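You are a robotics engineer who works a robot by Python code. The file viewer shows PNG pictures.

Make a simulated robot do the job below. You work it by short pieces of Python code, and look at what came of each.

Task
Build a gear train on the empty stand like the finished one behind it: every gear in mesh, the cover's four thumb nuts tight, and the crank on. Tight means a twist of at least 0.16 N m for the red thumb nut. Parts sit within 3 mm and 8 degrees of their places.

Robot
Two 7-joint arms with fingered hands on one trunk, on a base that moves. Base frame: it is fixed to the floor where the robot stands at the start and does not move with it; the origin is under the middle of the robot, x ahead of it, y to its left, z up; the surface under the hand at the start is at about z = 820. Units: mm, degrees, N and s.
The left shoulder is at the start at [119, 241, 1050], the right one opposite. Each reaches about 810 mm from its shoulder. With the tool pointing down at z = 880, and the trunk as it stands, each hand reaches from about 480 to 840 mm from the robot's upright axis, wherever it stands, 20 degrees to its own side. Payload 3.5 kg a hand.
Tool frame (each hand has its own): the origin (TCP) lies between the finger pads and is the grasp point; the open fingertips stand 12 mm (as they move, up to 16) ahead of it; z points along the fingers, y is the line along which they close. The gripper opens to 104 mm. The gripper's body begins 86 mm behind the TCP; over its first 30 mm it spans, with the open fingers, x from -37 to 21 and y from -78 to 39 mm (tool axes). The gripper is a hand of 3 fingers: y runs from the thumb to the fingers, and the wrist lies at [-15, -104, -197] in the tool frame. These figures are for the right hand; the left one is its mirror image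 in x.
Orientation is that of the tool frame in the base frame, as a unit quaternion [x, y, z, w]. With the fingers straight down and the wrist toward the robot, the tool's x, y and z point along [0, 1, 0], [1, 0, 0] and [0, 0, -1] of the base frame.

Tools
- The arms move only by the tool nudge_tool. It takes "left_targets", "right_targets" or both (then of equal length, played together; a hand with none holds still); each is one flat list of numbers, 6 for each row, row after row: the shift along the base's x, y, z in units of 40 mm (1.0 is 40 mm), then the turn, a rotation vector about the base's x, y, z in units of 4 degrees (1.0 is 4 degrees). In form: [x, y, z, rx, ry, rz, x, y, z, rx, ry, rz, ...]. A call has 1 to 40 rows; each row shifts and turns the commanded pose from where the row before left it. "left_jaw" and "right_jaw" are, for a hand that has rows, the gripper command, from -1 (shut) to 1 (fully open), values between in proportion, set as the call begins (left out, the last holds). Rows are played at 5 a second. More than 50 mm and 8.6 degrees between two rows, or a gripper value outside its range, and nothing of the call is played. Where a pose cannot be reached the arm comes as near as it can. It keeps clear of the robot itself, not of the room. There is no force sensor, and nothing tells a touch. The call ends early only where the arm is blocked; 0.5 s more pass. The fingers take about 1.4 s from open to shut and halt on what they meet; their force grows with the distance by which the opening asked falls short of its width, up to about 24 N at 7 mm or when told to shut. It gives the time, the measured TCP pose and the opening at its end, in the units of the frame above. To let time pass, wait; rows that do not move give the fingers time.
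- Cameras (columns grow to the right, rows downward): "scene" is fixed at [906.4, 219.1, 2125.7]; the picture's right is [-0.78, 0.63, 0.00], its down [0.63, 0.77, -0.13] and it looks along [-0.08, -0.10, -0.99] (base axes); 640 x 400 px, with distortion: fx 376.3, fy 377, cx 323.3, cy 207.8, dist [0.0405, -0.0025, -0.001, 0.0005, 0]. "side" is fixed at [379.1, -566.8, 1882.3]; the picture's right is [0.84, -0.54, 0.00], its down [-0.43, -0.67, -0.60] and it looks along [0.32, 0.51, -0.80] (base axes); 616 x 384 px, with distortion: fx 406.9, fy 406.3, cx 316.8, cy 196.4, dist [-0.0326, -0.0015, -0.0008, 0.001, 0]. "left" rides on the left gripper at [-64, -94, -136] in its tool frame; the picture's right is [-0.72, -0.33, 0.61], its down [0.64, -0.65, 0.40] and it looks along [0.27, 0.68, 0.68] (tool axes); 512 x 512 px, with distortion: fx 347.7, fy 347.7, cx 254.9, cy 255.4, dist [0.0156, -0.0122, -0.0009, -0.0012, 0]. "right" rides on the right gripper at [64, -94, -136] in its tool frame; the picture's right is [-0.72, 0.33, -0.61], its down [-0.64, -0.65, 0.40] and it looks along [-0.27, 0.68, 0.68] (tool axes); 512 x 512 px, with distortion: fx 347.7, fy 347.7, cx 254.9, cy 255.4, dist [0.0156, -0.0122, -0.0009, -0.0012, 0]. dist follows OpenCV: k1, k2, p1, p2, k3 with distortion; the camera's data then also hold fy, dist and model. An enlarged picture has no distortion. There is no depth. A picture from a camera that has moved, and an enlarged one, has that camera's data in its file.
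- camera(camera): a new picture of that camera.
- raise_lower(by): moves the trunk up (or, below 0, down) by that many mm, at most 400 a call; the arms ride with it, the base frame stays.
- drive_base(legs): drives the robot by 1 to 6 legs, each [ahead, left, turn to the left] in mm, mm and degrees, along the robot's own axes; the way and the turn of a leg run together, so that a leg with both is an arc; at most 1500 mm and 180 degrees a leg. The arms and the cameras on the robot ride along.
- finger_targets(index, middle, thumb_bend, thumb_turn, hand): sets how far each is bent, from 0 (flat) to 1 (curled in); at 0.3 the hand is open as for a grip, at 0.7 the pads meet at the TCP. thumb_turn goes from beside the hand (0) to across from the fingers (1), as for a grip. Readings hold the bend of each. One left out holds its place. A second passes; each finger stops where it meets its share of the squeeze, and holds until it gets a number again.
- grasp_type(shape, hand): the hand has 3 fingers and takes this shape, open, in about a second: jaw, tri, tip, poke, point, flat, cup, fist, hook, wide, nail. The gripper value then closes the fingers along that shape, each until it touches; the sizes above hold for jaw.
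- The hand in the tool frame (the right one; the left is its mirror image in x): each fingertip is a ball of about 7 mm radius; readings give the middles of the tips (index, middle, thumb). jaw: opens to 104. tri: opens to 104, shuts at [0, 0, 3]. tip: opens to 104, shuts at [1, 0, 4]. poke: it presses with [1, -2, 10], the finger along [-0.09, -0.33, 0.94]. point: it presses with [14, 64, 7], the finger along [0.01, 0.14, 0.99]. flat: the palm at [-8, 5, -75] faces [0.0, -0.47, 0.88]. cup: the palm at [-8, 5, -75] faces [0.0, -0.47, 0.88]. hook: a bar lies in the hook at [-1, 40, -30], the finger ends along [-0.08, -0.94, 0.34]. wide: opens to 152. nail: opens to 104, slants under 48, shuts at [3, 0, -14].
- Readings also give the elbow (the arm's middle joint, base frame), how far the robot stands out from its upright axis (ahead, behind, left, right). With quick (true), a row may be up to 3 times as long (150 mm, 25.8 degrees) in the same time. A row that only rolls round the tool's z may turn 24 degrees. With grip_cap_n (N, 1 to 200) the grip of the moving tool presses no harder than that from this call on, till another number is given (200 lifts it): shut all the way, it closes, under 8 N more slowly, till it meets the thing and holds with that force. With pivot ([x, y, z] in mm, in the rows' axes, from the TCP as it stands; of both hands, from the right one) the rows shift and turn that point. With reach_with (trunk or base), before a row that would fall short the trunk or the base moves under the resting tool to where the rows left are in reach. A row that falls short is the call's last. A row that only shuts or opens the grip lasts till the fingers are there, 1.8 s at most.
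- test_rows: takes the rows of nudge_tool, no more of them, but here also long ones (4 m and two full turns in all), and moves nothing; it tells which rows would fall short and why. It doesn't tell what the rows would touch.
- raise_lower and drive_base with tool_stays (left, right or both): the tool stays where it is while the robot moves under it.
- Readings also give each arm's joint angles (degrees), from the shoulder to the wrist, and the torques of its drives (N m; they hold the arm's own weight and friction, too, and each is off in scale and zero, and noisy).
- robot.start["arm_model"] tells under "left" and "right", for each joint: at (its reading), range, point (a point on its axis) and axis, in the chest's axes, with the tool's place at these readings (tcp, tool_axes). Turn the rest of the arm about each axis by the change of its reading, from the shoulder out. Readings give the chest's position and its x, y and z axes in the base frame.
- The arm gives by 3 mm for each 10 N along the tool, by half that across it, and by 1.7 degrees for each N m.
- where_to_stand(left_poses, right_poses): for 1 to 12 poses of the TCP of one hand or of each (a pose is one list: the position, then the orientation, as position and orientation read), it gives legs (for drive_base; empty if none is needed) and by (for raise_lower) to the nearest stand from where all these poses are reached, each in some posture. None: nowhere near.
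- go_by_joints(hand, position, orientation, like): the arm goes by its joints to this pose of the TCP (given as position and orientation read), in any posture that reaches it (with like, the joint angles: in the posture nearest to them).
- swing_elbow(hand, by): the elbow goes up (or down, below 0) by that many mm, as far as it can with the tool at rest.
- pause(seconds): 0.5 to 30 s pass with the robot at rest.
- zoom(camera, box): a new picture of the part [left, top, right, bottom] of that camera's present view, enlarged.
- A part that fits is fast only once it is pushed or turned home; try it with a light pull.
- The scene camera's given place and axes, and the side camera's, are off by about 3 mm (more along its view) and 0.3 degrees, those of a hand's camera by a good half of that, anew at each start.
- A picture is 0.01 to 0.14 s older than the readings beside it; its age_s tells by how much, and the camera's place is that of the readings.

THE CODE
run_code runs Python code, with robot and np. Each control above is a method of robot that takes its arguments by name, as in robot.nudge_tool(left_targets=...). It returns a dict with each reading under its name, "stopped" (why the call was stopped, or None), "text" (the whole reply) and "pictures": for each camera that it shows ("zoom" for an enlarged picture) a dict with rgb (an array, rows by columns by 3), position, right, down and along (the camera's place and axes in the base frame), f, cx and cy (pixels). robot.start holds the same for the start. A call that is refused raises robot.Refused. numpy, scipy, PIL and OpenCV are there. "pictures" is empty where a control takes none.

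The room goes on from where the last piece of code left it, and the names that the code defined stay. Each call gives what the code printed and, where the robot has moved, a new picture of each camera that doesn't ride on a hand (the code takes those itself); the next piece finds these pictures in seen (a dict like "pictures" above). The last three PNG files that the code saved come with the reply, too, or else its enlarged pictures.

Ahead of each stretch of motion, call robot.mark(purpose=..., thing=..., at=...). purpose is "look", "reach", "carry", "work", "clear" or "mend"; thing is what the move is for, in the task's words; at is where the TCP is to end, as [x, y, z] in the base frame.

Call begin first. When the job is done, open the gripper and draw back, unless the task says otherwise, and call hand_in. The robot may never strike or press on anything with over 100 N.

Request:
begin()

```text
The code runs in /workdir/runs/start0.
time: 0.0
left_position: [397.0, 234.0, 1145.0]
left_orientation: [0.707, 0.708, 0.0, 0.0]
left_grip_width: 103.7
left_shape: jaw
left_bend: [0.3, 0.3, 0.3, 0.97]
left_fingertips: [[-6.0, 57.4, 2.9], [10.9, 58.4, 4.0], [0.4, -58.9, 1.8]]
left_joint angles: [140.1, 54.3, -59.2, 120.3, 103.6, -115.2, 68.6]
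left_joint torques: [6.71, -2.4, 2.95, -2.33, -0.76, 0.38, 0.0]
left_elbow: [274.6, 469.6, 1170.6]
right_position: [479.6, -116.0, 1121.9]
right_orientation: [0.707, 0.707, 0.0, 0.0]
right_grip_width: 103.5
right_shape: jaw
right_bend: [0.3, 0.3, 0.3, 0.97]
right_fingertips: [[6.2, 58.0, 3.6], [-11.1, 58.6, 3.9], [-0.1, -58.9, 1.9]]
right_joint angles: [128.5, 29.4, -60.1, 108.4, 84.3, -115.2, 74.3]
right_joint torques: [7.89, -1.09, 5.59, -2.19, -0.29, 0.3, 0.05]
right_elbow: [370.2, -369.3, 1167.6]
trunk travel left (down, up): [-150.0, 604.0]
robot x, y, heading: [0.8, 1.2, -0.2]
stands out: [556.0, 240.0, 543.0, 437.0]
chest position: [99.9, 0.5, 1055.8]
chest axes: [[0.9606, 0.0, -0.2779], [0.0, 1.0, 0.0], [0.2779, 0.0, 0.9606]]
at 0 s; pictures: scene, side
```

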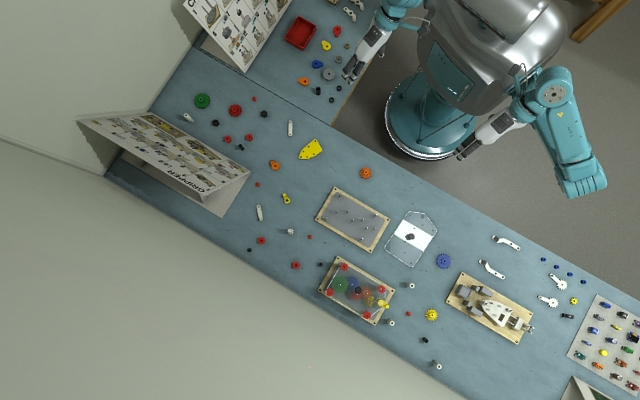

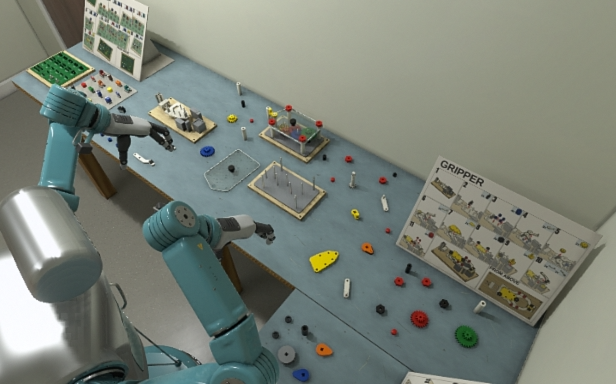

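```python
import numpy as np, cv2, json
from PIL import Image
print(robot.start.keys())
print(robot.start['arm_model'])
for k,v in robot.start['pictures'].items():
    print(k,{a:b for a,b in v.items() if a!='rgb'})
def sv(p,name):
    Image.fromarray(p['rgb']).save(name)
z=robot.zoom(camera='scene',box=[300,170,460,340])
print({a:b for a,b in z['pictures']['zoom'].items() if a!='rgb'}, z['pictures']['zoom']['rgb'].shape)
print(z['text'])
sv(z['pictures']['zoom'],'a.png')
z=robot.zoom(camera='side',box=[190,70,400,230])
sv(z['pictures']['zoom'],'b.png')
```

```text
dict_keys(['stopped', 'text', 'time', 'left_position', 'left_orientation', 'left_grip_width', 'left_shape', 'left_bend', 'left_fingertips', 'left_joint angles', 'left_joint torques', 'left_elbow', 'right_position', 'right_orientation', 'right_grip_width', 'right_shape', 'right_bend', 'right_fingertips', 'right_joint angles', 'right_joint torques', 'right_elbow', 'trunk travel left (down, up)', 'robot x, y, heading', 'stands out', 'chest position', 'chest axes', 'pictures', 'arm_model'])
{'left': {'at': [140.07, 54.27, -59.19, 120.3, 103.57, -115.17, 68.59], 'range': [[-66.0, 170.0], [-23.0, 147.0], [-147.0, 147.0], [2.0, 144.0], [-164.0, 164.0], [-115.0, 115.0], [-172.0, 172.0]], 'point': [[20.0, 173.5, 0.0], [20.0, 240.5, 0.0], [53.9, 314.0, 40.5], [134.6, 470.9, 159.9], [132.1, 408.7, 229.8], [105.2, 249.2, 328.1], [149.2, 249.2, 295.1]], 'axis': [[0.0, -1.0, 0.0], [-0.7668, 0.0, 0.6418], [-0.3748, -0.8118, -0.4478], [0.9255, -0.2991, -0.2325], [0.1418, 0.8426, -0.5195], [-0.5586, -0.3651, -0.7448], [-0.8, -0.0001, 0.6]], 'slides': [False, False, False, False, False, False, False], 'tcp': [260.4, 234.1, 167.6], 'tool_axes': [[-0.0001, 1.0, 0.0001], [0.9606, 0.0001, 0.2778], [0.2778, 0.0001, -0.9606]]}, 'right':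 {'at': [128.52, 29.44, -60.09, 108.36, 84.28, -115.17, 74.26], 'range': [[-66.0, 170.0], [-23.0, 147.0], [-147.0, 147.0], [2.0, 144.0], [-164.0, 164.0], [-115.0, 115.0], [-172.0, 172.0]], 'point': [[20.0, -173.5, 0.0], [20.0, -240.5, 0.0], [81.7, -285.0, 49.1], [226.2, -367.1, 182.4], [227.7, -296.0, 243.3], [191.2, -131.1, 328.8], [235.2, -131.1, 295.8]], 'axis': [[0.0, -1.0, 0.0], [0.6228, 0.0, -0.7824], [0.6813, -0.4915, 0.5424], [-0.7316, -0.4343, 0.5255], [-0.193, 0.8712, 0.4513], [0.5777, -0.2709, 0.77], [0.7999, 0.0, -0.6002]], 'slides': [False, False, False, False, False, False, False], 'tcp': [346.3, -116.0, 168.3], 'tool_axes': [[-0.0002, 1.0, -0.0004], [0.9607, 0.0003, 0.2776], [0.2776, -0.0003, -0.9607]]}}
scene {'position': array([ 906.4,  219.1, 2125.7]), 'right': array([-0.7763,  0.6304,  0.    ]), 'down': array([ 0.6251,  0.7698, -0.1287]), 'along': array([-0.0811, -0.0999, -0.9917]), 'f': 376.3, 'cx': 323.3, 'cy': 207.8, 'fy': 377.0, 'dist': array([ 0.0405, -0.0025, -0.001 ,  0.0005,  0.    ]), 'model': 'radial', 'age_s': 0.041}
right {'position': array([ 384.6,  -52.6, 1256.2]), 'right': array([ 0.3262, -0.7196,  0.6131]), 'down': array([-0.6536, -0.6403, -0.4036]), 'along': array([ 0.6829, -0.269 , -0.6791]), 'f': 347.7, 'cx': 254.9, 'cy': 255.4, 'fy': 347.7, 'dist': array([ 0.0156, -0.0122, -0.0009, -0.0012,  0.    ]), 'model': 'radial', 'age_s': 0.04}
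left {'position': array([ 302.2,  169.1, 1280.7]), 'right': array([-0.3262, -0.7196, -0.613 ]), 'down': array([-0.652 ,  0.6408, -0.4054]), 'along': array([ 0.6845,  0.2674, -0.6782]), 'f': 347.7, 'cx': 254.9, 'cy': 255.4, 'fy': 347.7, 'dist': array([ 0.0156, -0.0122, -0.0009, -0.0012,  0.    ]), 'model': 'radial', 'age_s': 0.035}
side {'position': array([ 379.1, -566.8, 1882.3]), 'right': array([ 0.842 , -0.5394,  0.    ]), 'down': array([-0.4313, -0.6733, -0.6006]), 'along': array([ 0.324 ,  0.5057, -0.7996]), 'f': 406.9, 'cx': 316.8, 'cy': 196.4, 'fy': 406.3, 'dist': array([-0.0326, -0.0015, -0.0008,  0.001 ,  0.    ]), 'model': 'radial', 'age_s': 0.031}
{'position': array([ 906.4,  219.1, 2125.7]), 'right': array([-0.7763,  0.6304,  0.    ]), 'down': array([ 0.6251,  0.7698, -0.1287]), 'along': array([-0.0811, -0.0999, -0.9917]), 'f': 882.8, 'cx': 187.8, 'cy': 88.4, 'age_s': 0.041} (397, 640, 3)
2.35 times; it has an f, cx and cy of its own
at 0 s; pictures: a.png, b.png
```

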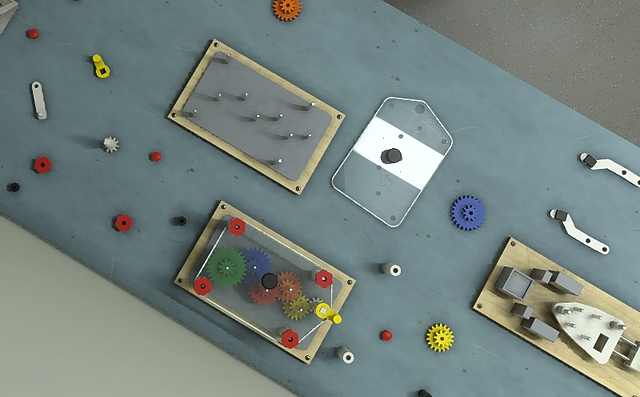

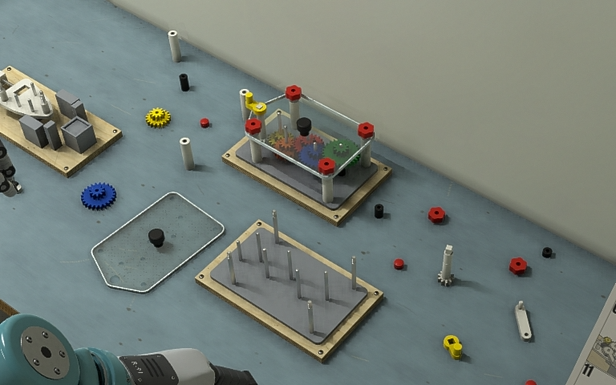

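```python
Z={}
def zoom(cam,box,name=None):
    p=robot.zoom(camera=cam,box=box)['pictures']['zoom']
    if name: sv(p,name); Z[name]=p
    return p
zoom('scene',[310,250,410,330],'a.png')
zoom('side',[250,95,340,170],'b.png')
zoom('side',[240,150,340,225],'c.png')
```

```text
at 0 s; pictures: a.png, b.png, c.png
```

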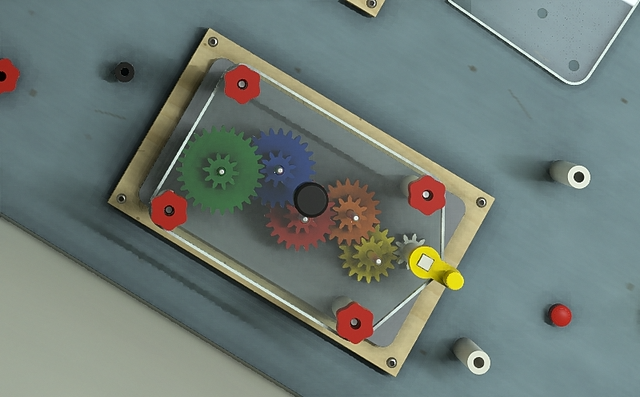

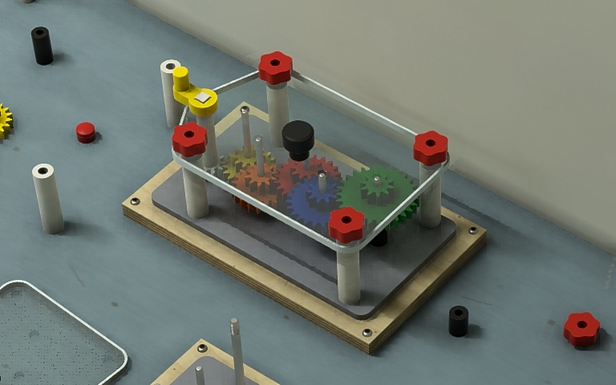

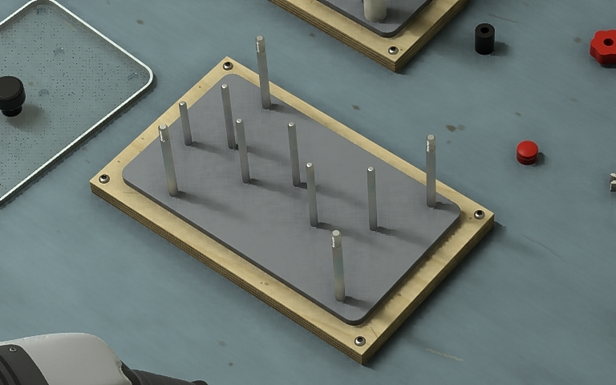

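```python
zoom('scene',[170,70,330,170],'a.png')
zoom('scene',[220,150,380,280],'b.png')
zoom('scene',[370,220,530,380],'c.png')
```

```text
at 0 s; pictures: a.png, b.png, c.png
```

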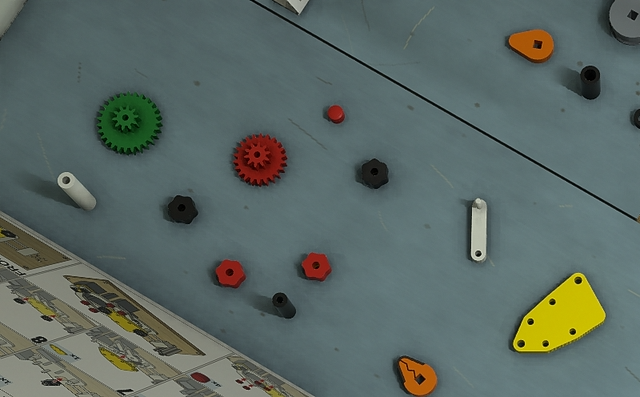

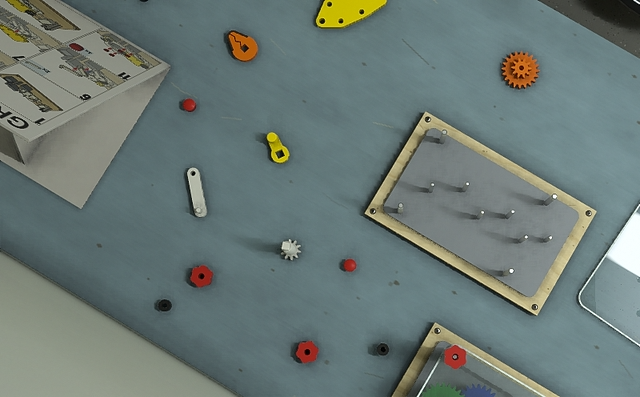

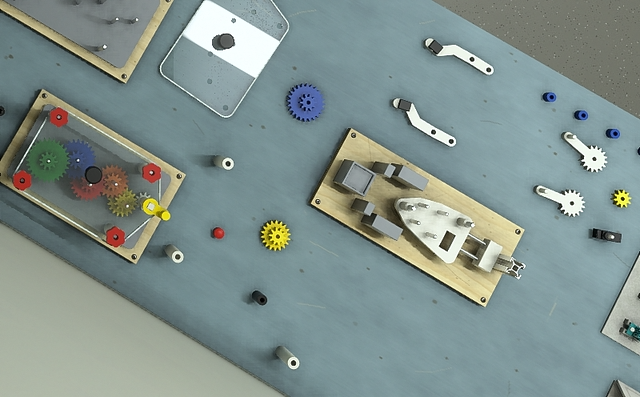

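```python
zoom('side',[330,210,510,360],'a.png')
zoom('side',[300,135,420,230],'b.png')
zoom('side',[185,70,290,170],'c.png')
```

```text
at 0 s; pictures: a.png, b.png, c.png
```

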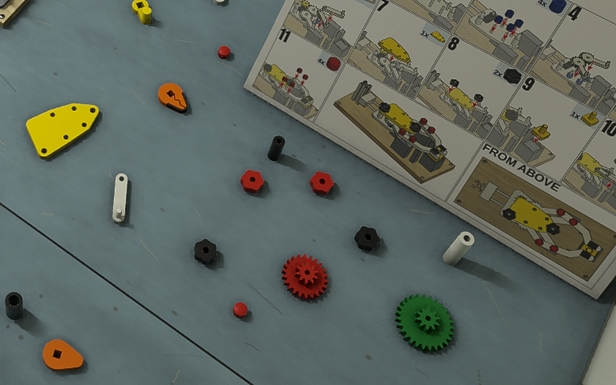

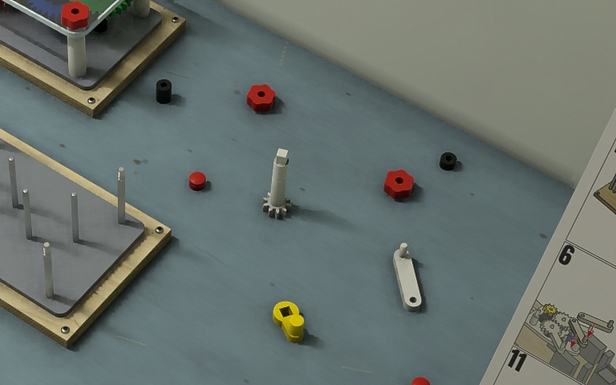

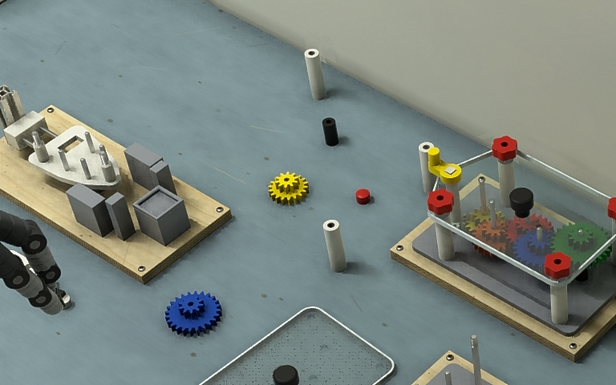

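```python
L=robot.camera(camera='left')['pictures']['left']; R=robot.camera(camera='right')['pictures']['right']
sv(L,'a.png'); sv(R,'b.png')
```

```text
at 0 s; pictures: a.png, b.png
```

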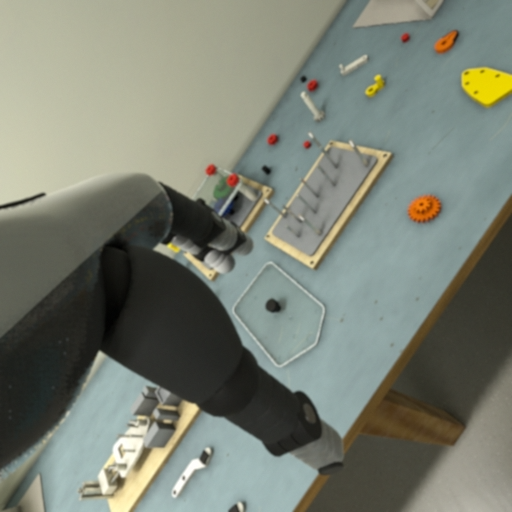

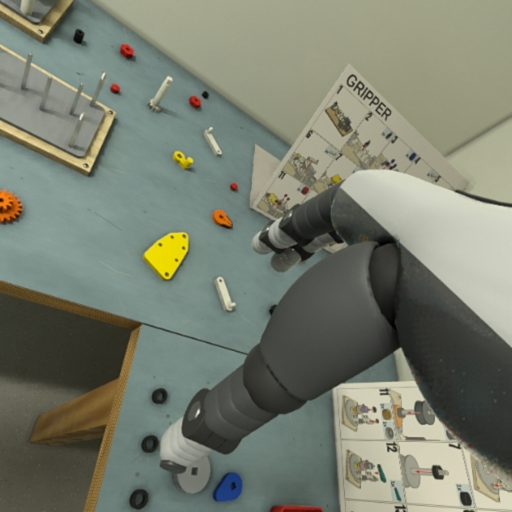

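```python
def ray(p,u,v):
    if 'dist' in p:
        K=np.array([[p['f'],0,p['cx']],[0,p['fy'],p['cy']],[0,0,1]])
        x,y=cv2.undistortPoints(np.array([[[u,v]]],float),K,np.array(p['dist']))[0,0]
    else:
        x=(u-p['cx'])/p['f']; y=(v-p['cy'])/p['f']
    d=np.array(p['right'])*x+np.array(p['down'])*y+np.array(p['along'])
    return np.array(p['position'],float), d/np.linalg.norm(d)
def onz(p,u,v,z):
    o,d=ray(p,u,v); return o+d*(z-o[2])/d[2]
def proj(p,X):
    X=np.atleast_2d(np.array(X,float))-np.array(p['position'])
    c=np.stack([X@np.array(p['right']),X@np.array(p['down']),X@np.array(p['along'])],1)
    x=c[:,0]/c[:,2]; y=c[:,1]/c[:,2]
    if 'dist' in p:
        k1,k2,p1,p2,k3=p['dist']; r2=x*x+y*y; m=1+k1*r2+k2*r2*r2+k3*r2**3
        x,y=x*m+2*p1*x*y+p2*(r2+2*x*x), y*m+p1*(r2+2*y*y)+2*p2*x*y
        return np.stack([x*p['f']+p['cx'],y*p['fy']+p['cy']],1)
    return np.stack([x*p['f']+p['cx'],y*p['f']+p['cy']],1)
def tri(*obs):
    A=np.zeros((3,3)); b=np.zeros(3); rs=[]
    for p,u,v in obs:
        o,d=ray(p,u,v); M=np.eye(3)-np.outer(d,d); A+=M; b+=M@o; rs.append((o,M))
    X=np.linalg.solve(A,b)
    return X,[round(float(np.linalg.norm(M@(X-o))),2) for o,M in rs]
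def big(p,name,s=2,box=None):
    im=Image.fromarray(p['rgb'])
    if box: im=im.crop(box)
    im.resize((im.width*s,im.height*s),Image.BICUBIC).save(name)
np.set_printoptions(precision=2,suppress=True,linewidth=160)
S1=zoom('scene',[300,186,406,252]); big(S1,'a.png')
D1=zoom('side',[238,155,340,219]); big(D1,'b.png')
print(S1['f'],S1['rgb'].shape,D1['f'],D1['rgb'].shape)
```

```text
2266.8 (397, 640, 3) 2441.8 (385, 616, 3)
at 0 s; pictures: a.png, b.png
```

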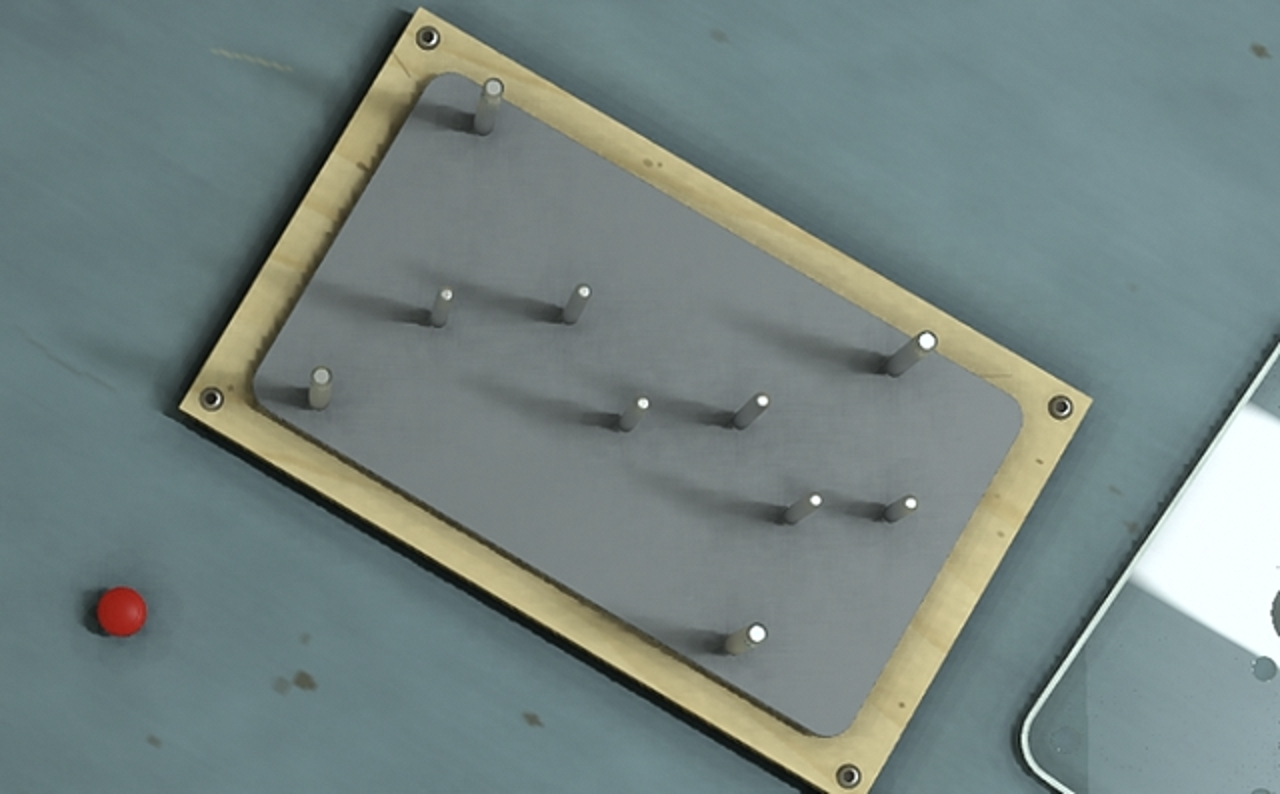

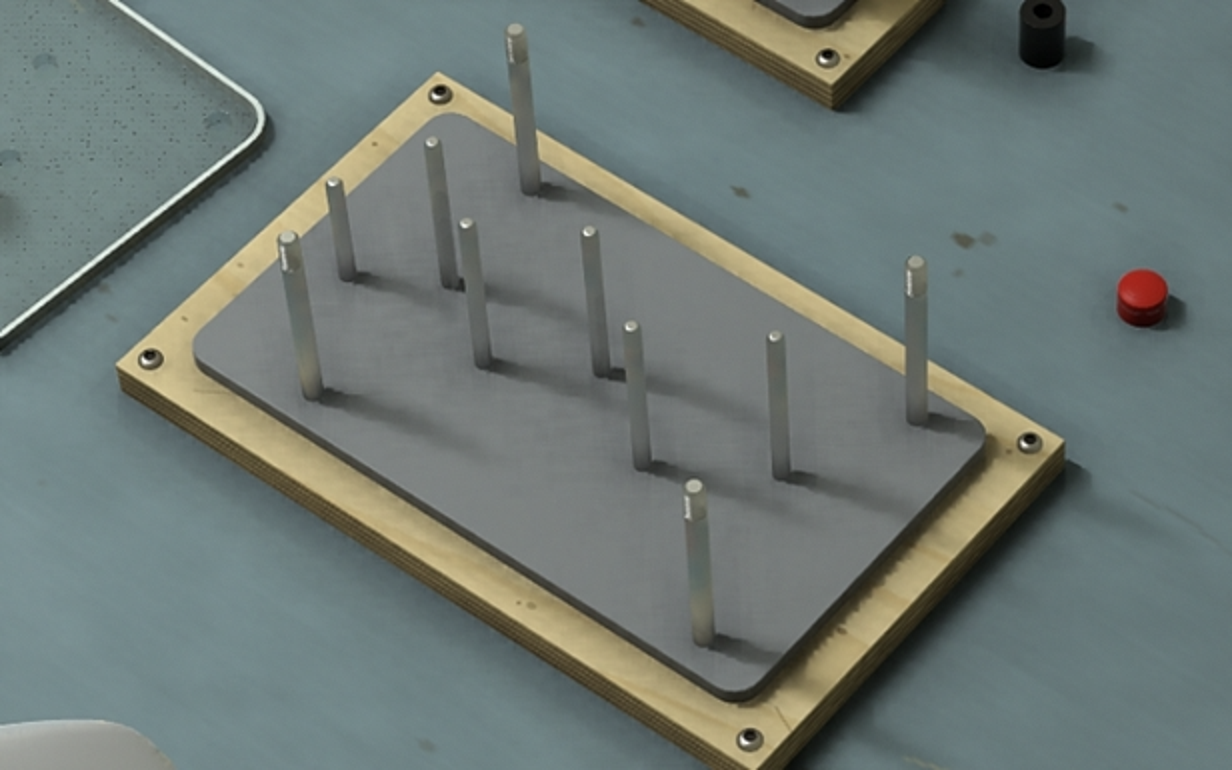

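```python
def h(U,V,s=2): return ((U+.5)/s-.5,(V+.5)/s-.5)
pts={'P1':((492,88),(694,485)),'P2':((321,375),(916,261)),'P3':((927,341),(288,237)),'P4':((757,633),(515,30)),
'green':((446,294),(775,336)),'blue':((584,290),(631,326)),'red':((642,403),(589,231)),'orange':((763,400),(466,222)),'yellow':((815,499),(432,142)),'white':((910,503),(334,182)),
's1':((427,37),(749,738)),'s2':((211,398),(1029,441)),'s3':((1060,406),(150,357)),'s4':((848,776),(440,93)),
'fP1':((484,125),(704,638)),'fP2':((319,399),(917,418)),'fP3':((897,366),(313,393)),'fP4':((735,646),(530,188)),'fw':((894,515),(347,275)),'fg':((439,319),(781,473))}
T0={}
for k,(a,b) in pts.items():
    X,e=tri((S1,*h(*a)),(D1,*h(*b))); T0[k]=X; print(k,X,e)
S2=zoom('scene',[304,256,410,326]); big(S2,'a.png')
D2=zoom('side',[246,99,348,165]); big(D2,'b.png')
```

```text
P1 [728.54  94.94 895.03] [2.42, 2.42]
P2 [815.27 126.84 895.14] [2.33, 2.33]
P3 [680.65 223.82 893.92] [2.28, 2.28]
P4 [767.65 255.8  893.65] [2.42, 2.42]
green [773.9  130.53 887.59] [2.29, 2.29]
blue [743.78 153.57 887.8 ] [2.23, 2.23]
red [751.1  187.76 887.38] [2.43, 2.43]
orange [724.92 207.97 887.61] [2.31, 2.31]
yellow [731.19 237.86 887.14] [2.37, 2.37]
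white [708.6  255.64 867.33] [2.39, 2.39]
s1 [723.41  64.08 823.34] [2.47, 2.47]
s2 [838.79 106.65 823.34] [2.5, 2.5]
s3 [649.81 262.81 822.81] [2.58, 2.58]
s4 [765.43 305.69 821.96] [2.66, 2.66]
fP1 [727.99  94.93 828.41] [2.12, 2.12]
fP2 [815.19 126.79 828.12] [2.39, 2.39]
fP3 [680.14 224.01 827.54] [2.08, 2.08]
fP4 [767.5 256.6 826.8] [2.41, 2.41]
fw [708.28 256.42 826.91] [2.18, 2.18]
fg [773.83 130.58 828.41] [2.29, 2.29]
at 0 s; pictures: a.png, b.png
```

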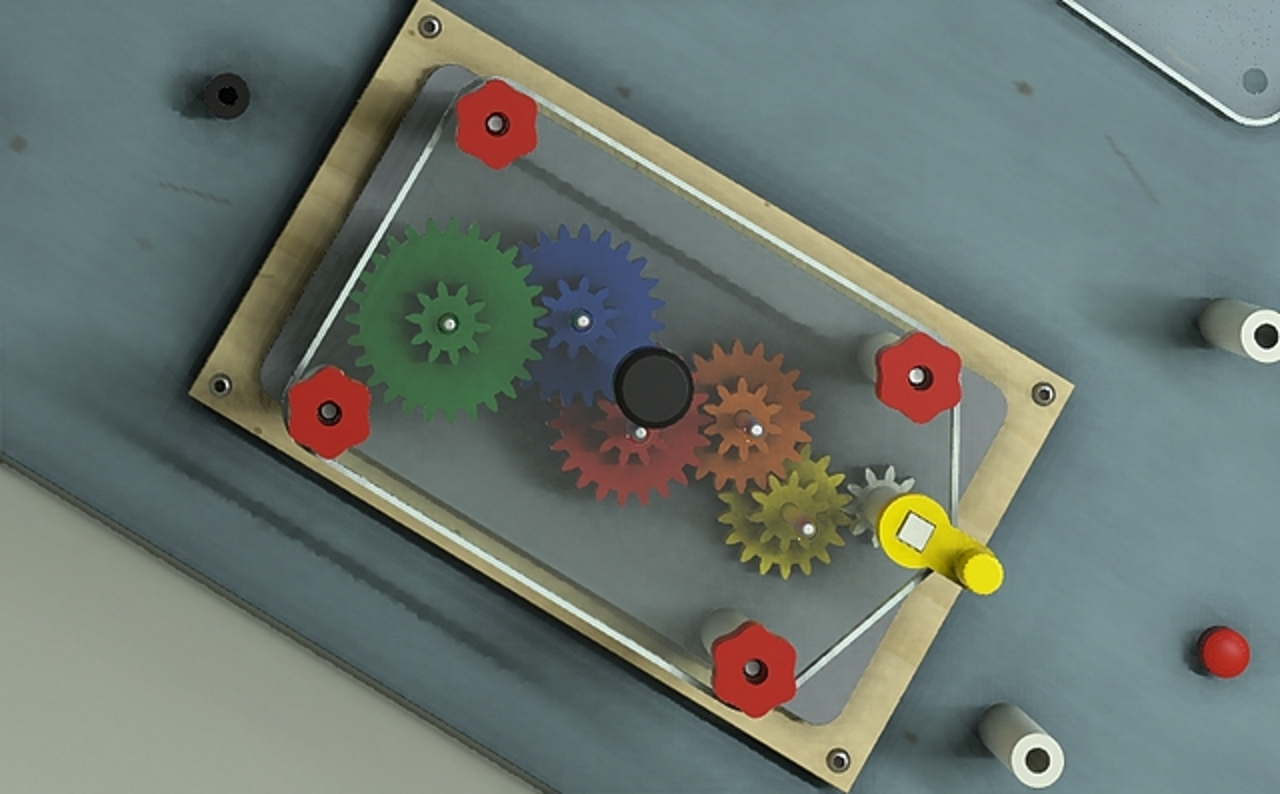

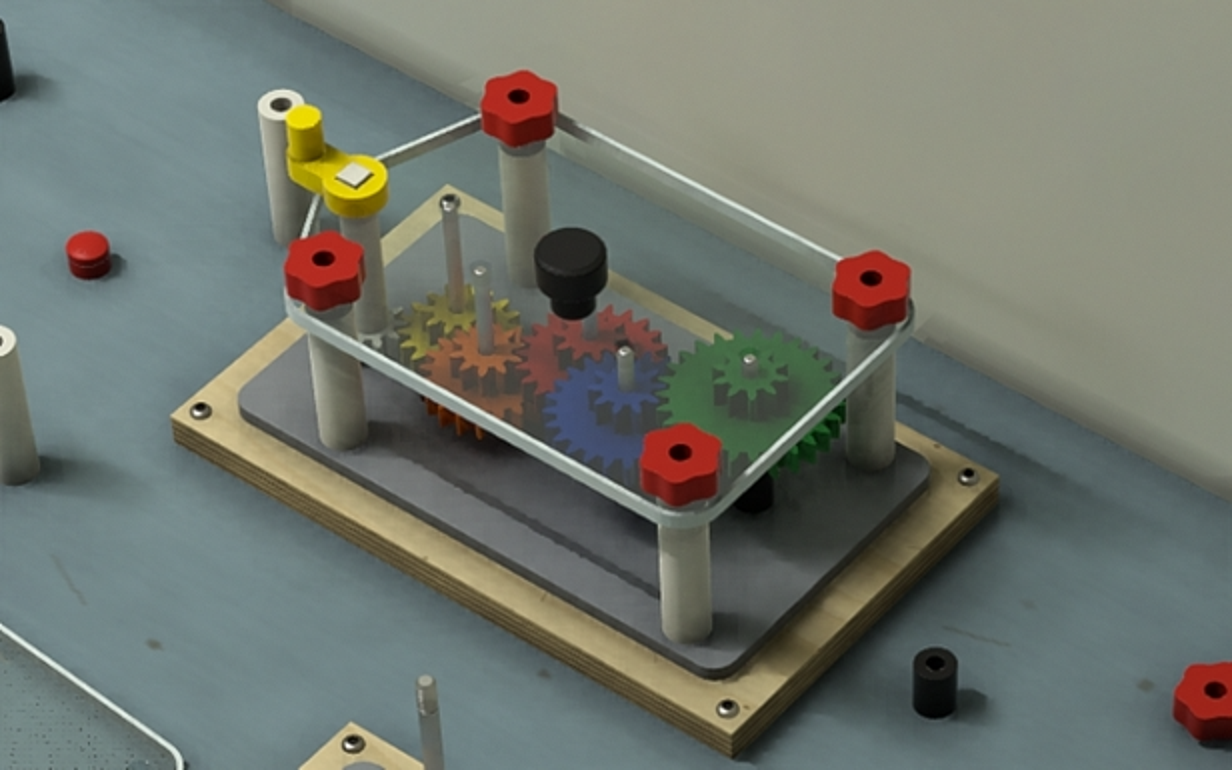

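```python
S3=zoom('scene',[370,205,476,271]); big(S3,'a.png')
S4=zoom('scene',[372,276,478,342]); big(S4,'b.png')
S5=zoom('scene',[372,316,478,382]); big(S5,'c.png')
```

```text
at 0 s; pictures: a.png, b.png, c.png
```

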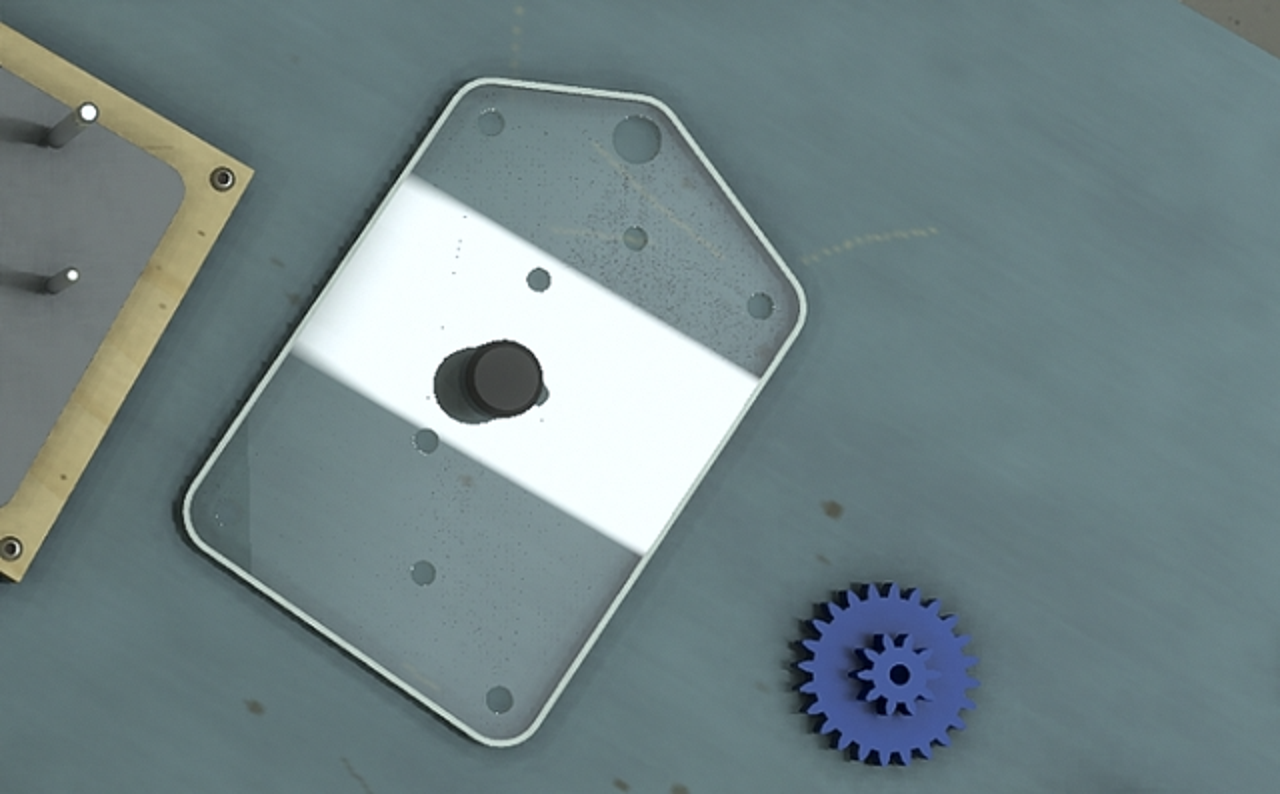

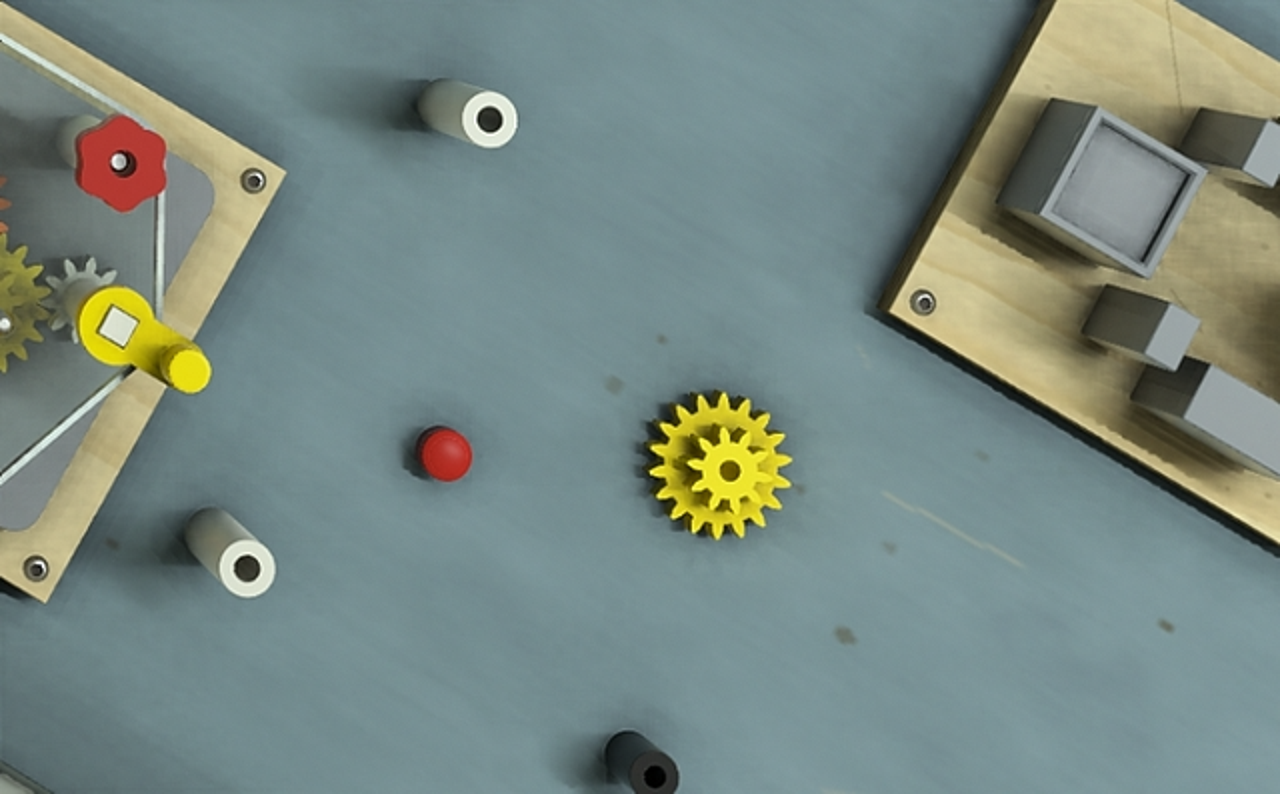

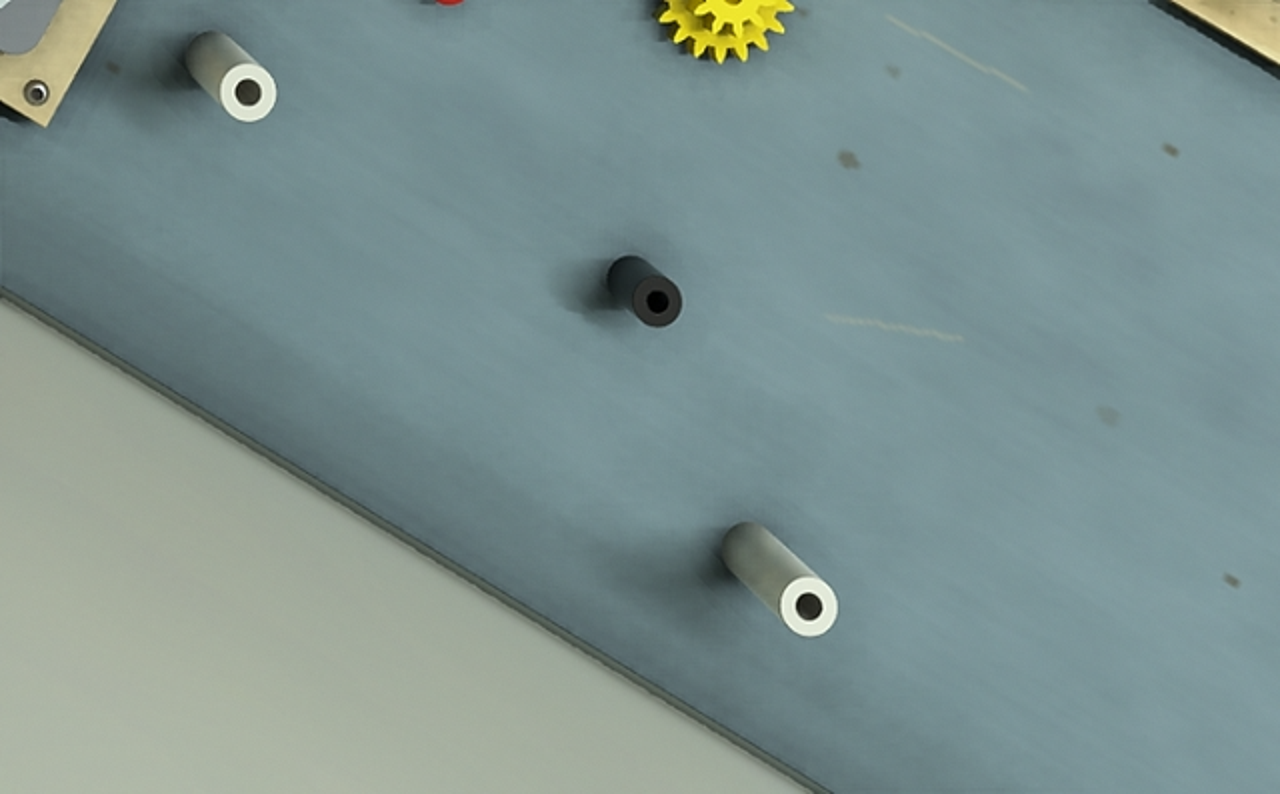

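```python
D3=zoom('side',[180,135,282,199]); big(D3,'a.png')
D4=zoom('side',[190,78,292,142]); big(D4,'b.png')
D5=zoom('side',[312,145,414,209]); big(D5,'c.png')
```

```text
at 0 s; pictures: a.png, b.png, c.png
```

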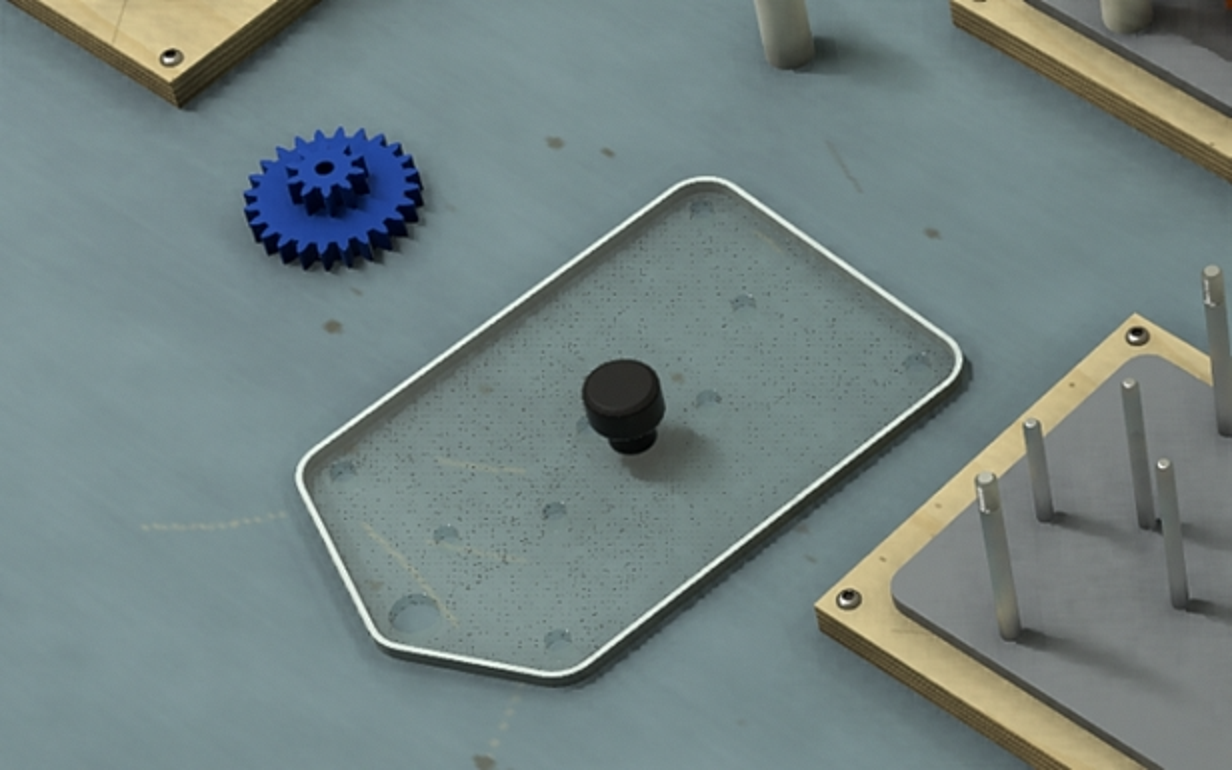

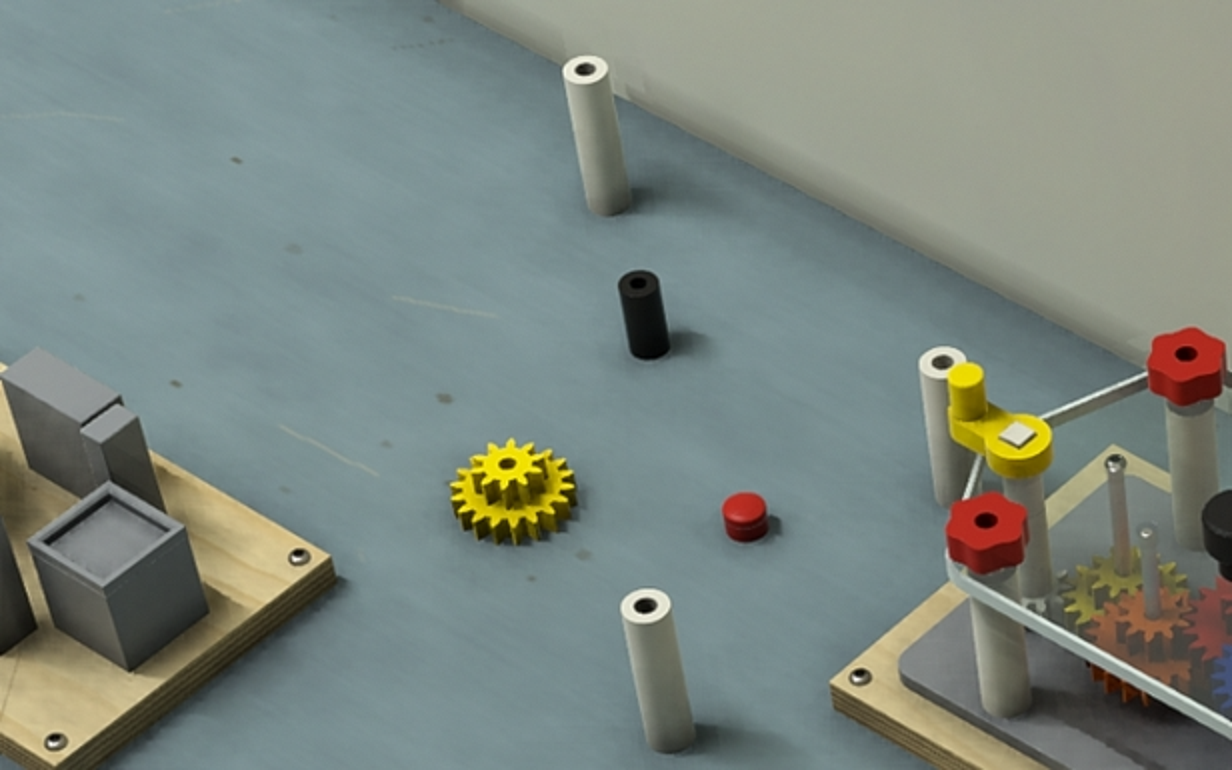

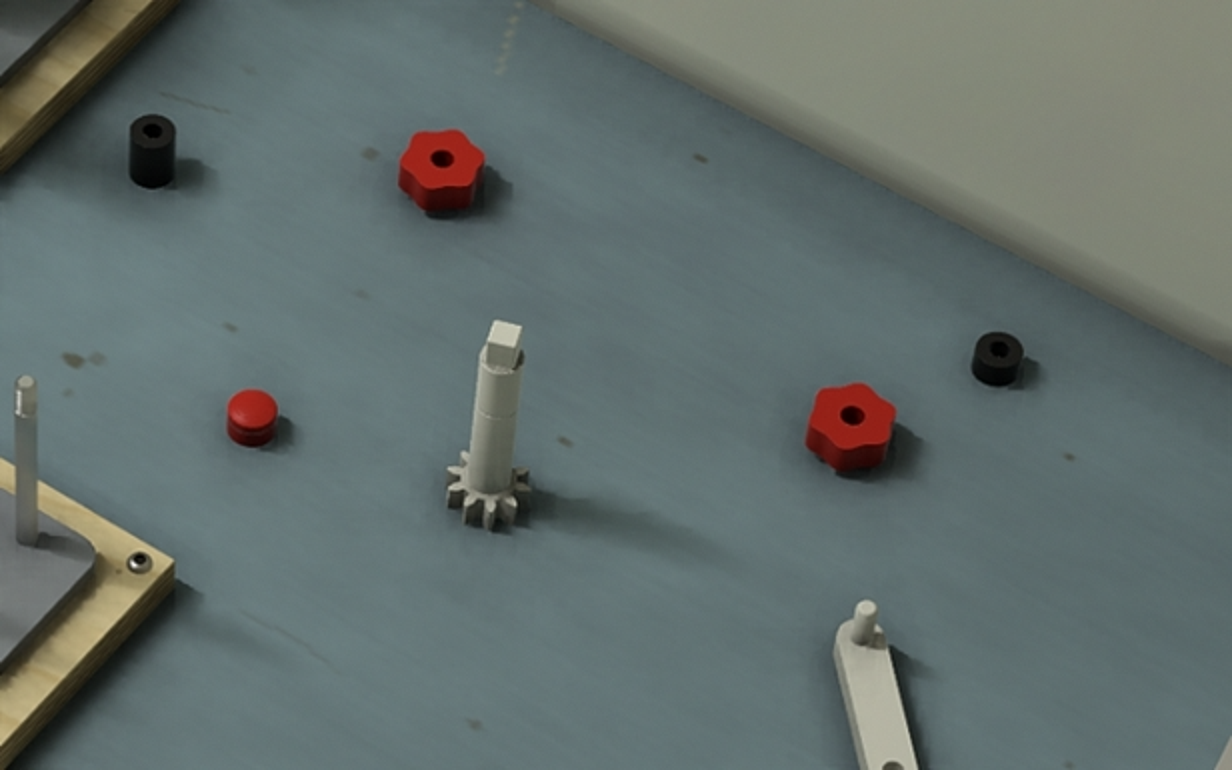

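```python
S6=zoom('scene',[230,215,336,281]); big(S6,'a.png')
S7=zoom('scene',[272,150,378,216]); big(S7,'b.png')
S8=zoom('scene',[175,88,281,154]); big(S8,'c.png')
```

```text
at 0 s; pictures: a.png, b.png, c.png
```

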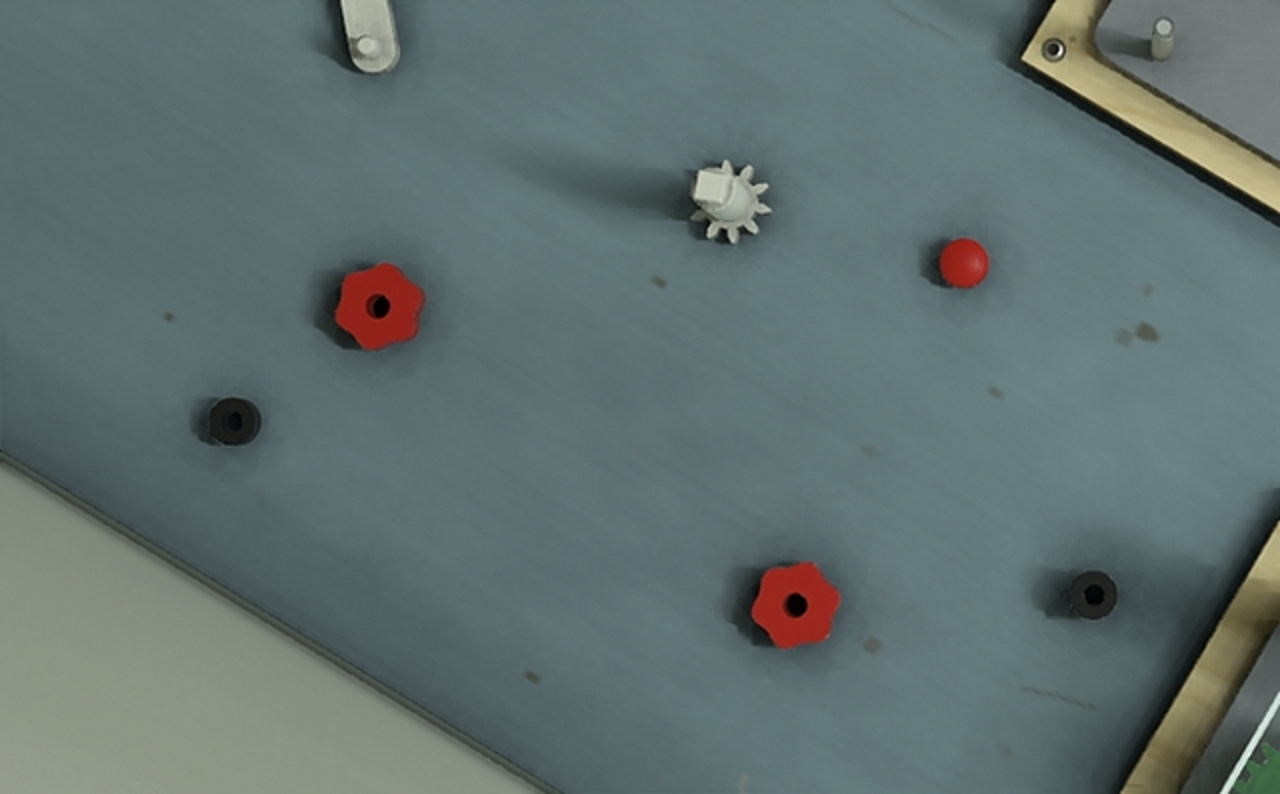

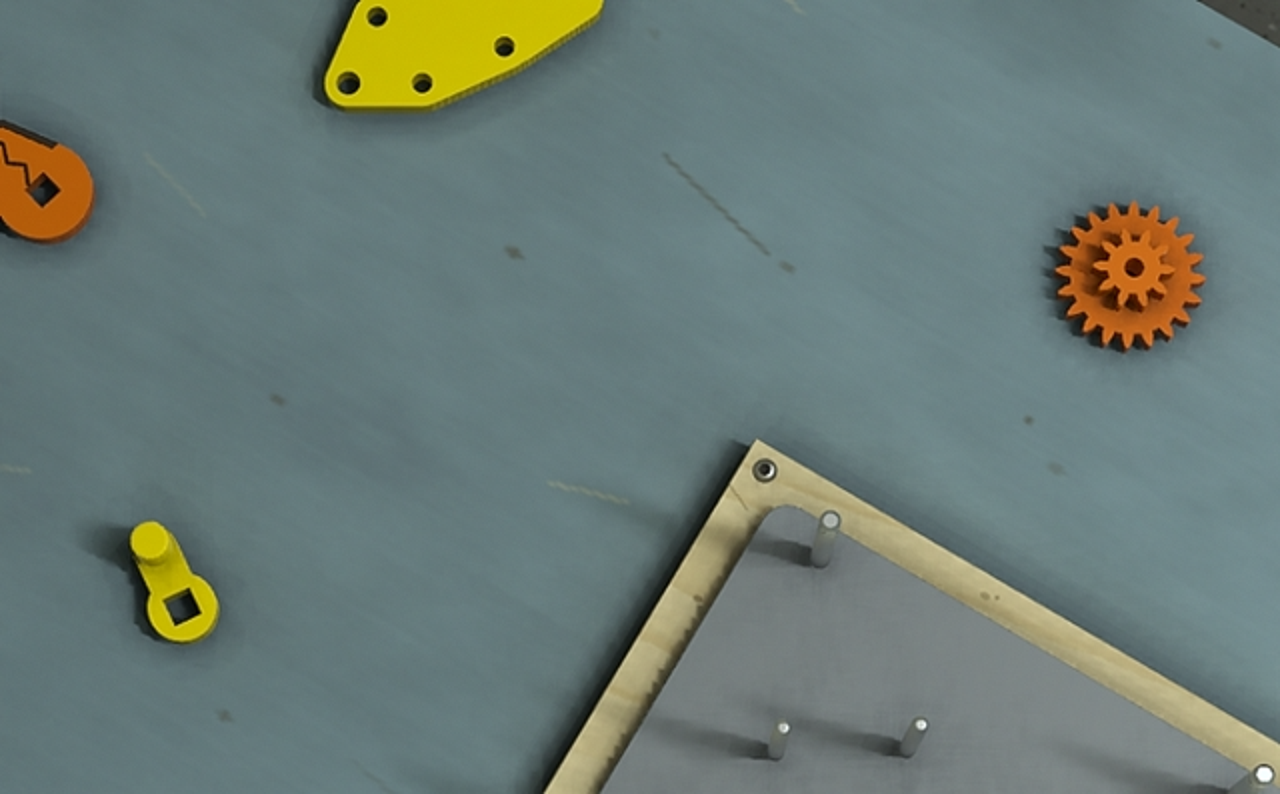

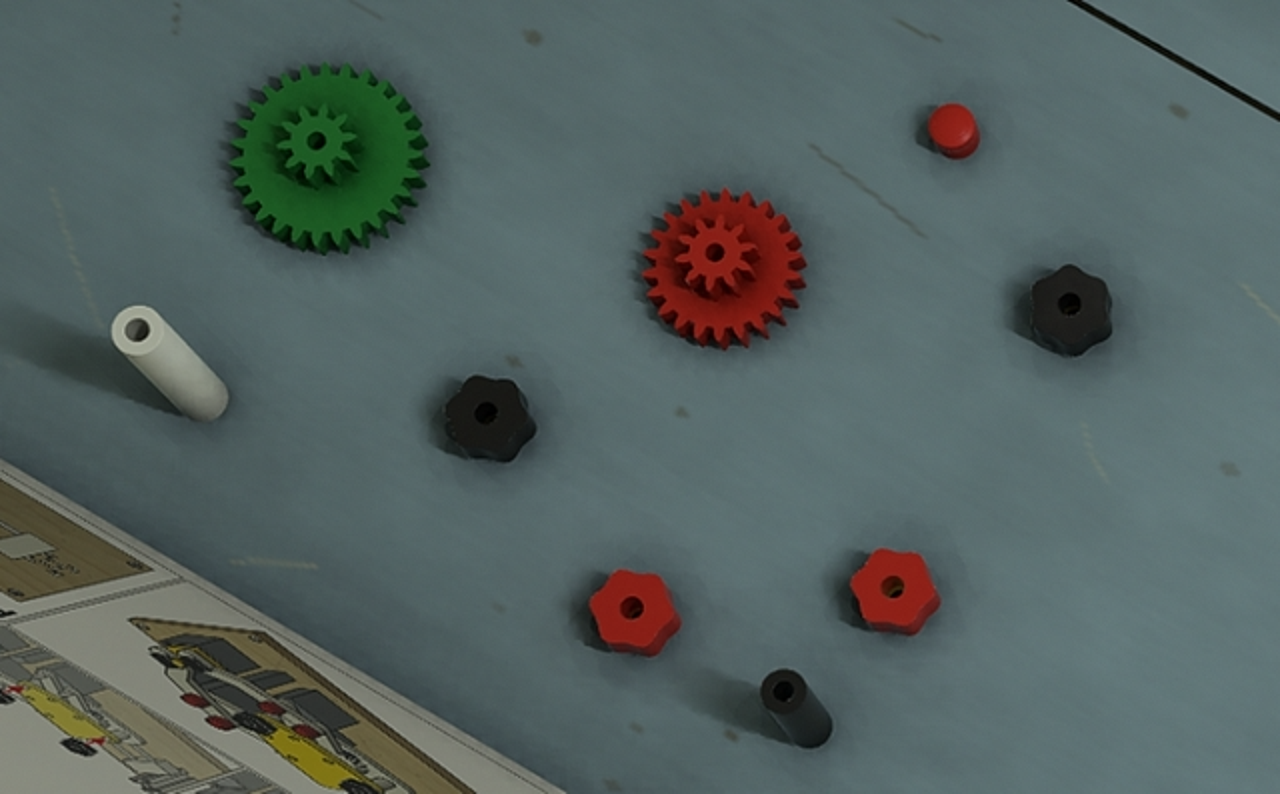

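```python
D6=zoom('side',[390,255,492,319]); big(D6,'a.png')
D7=zoom('side',[395,292,497,356]); big(D7,'b.png')
D8=zoom('side',[305,168,407,232]); big(D8,'c.png')
```

```text
at 0 s; pictures: a.png, b.png, c.png
```

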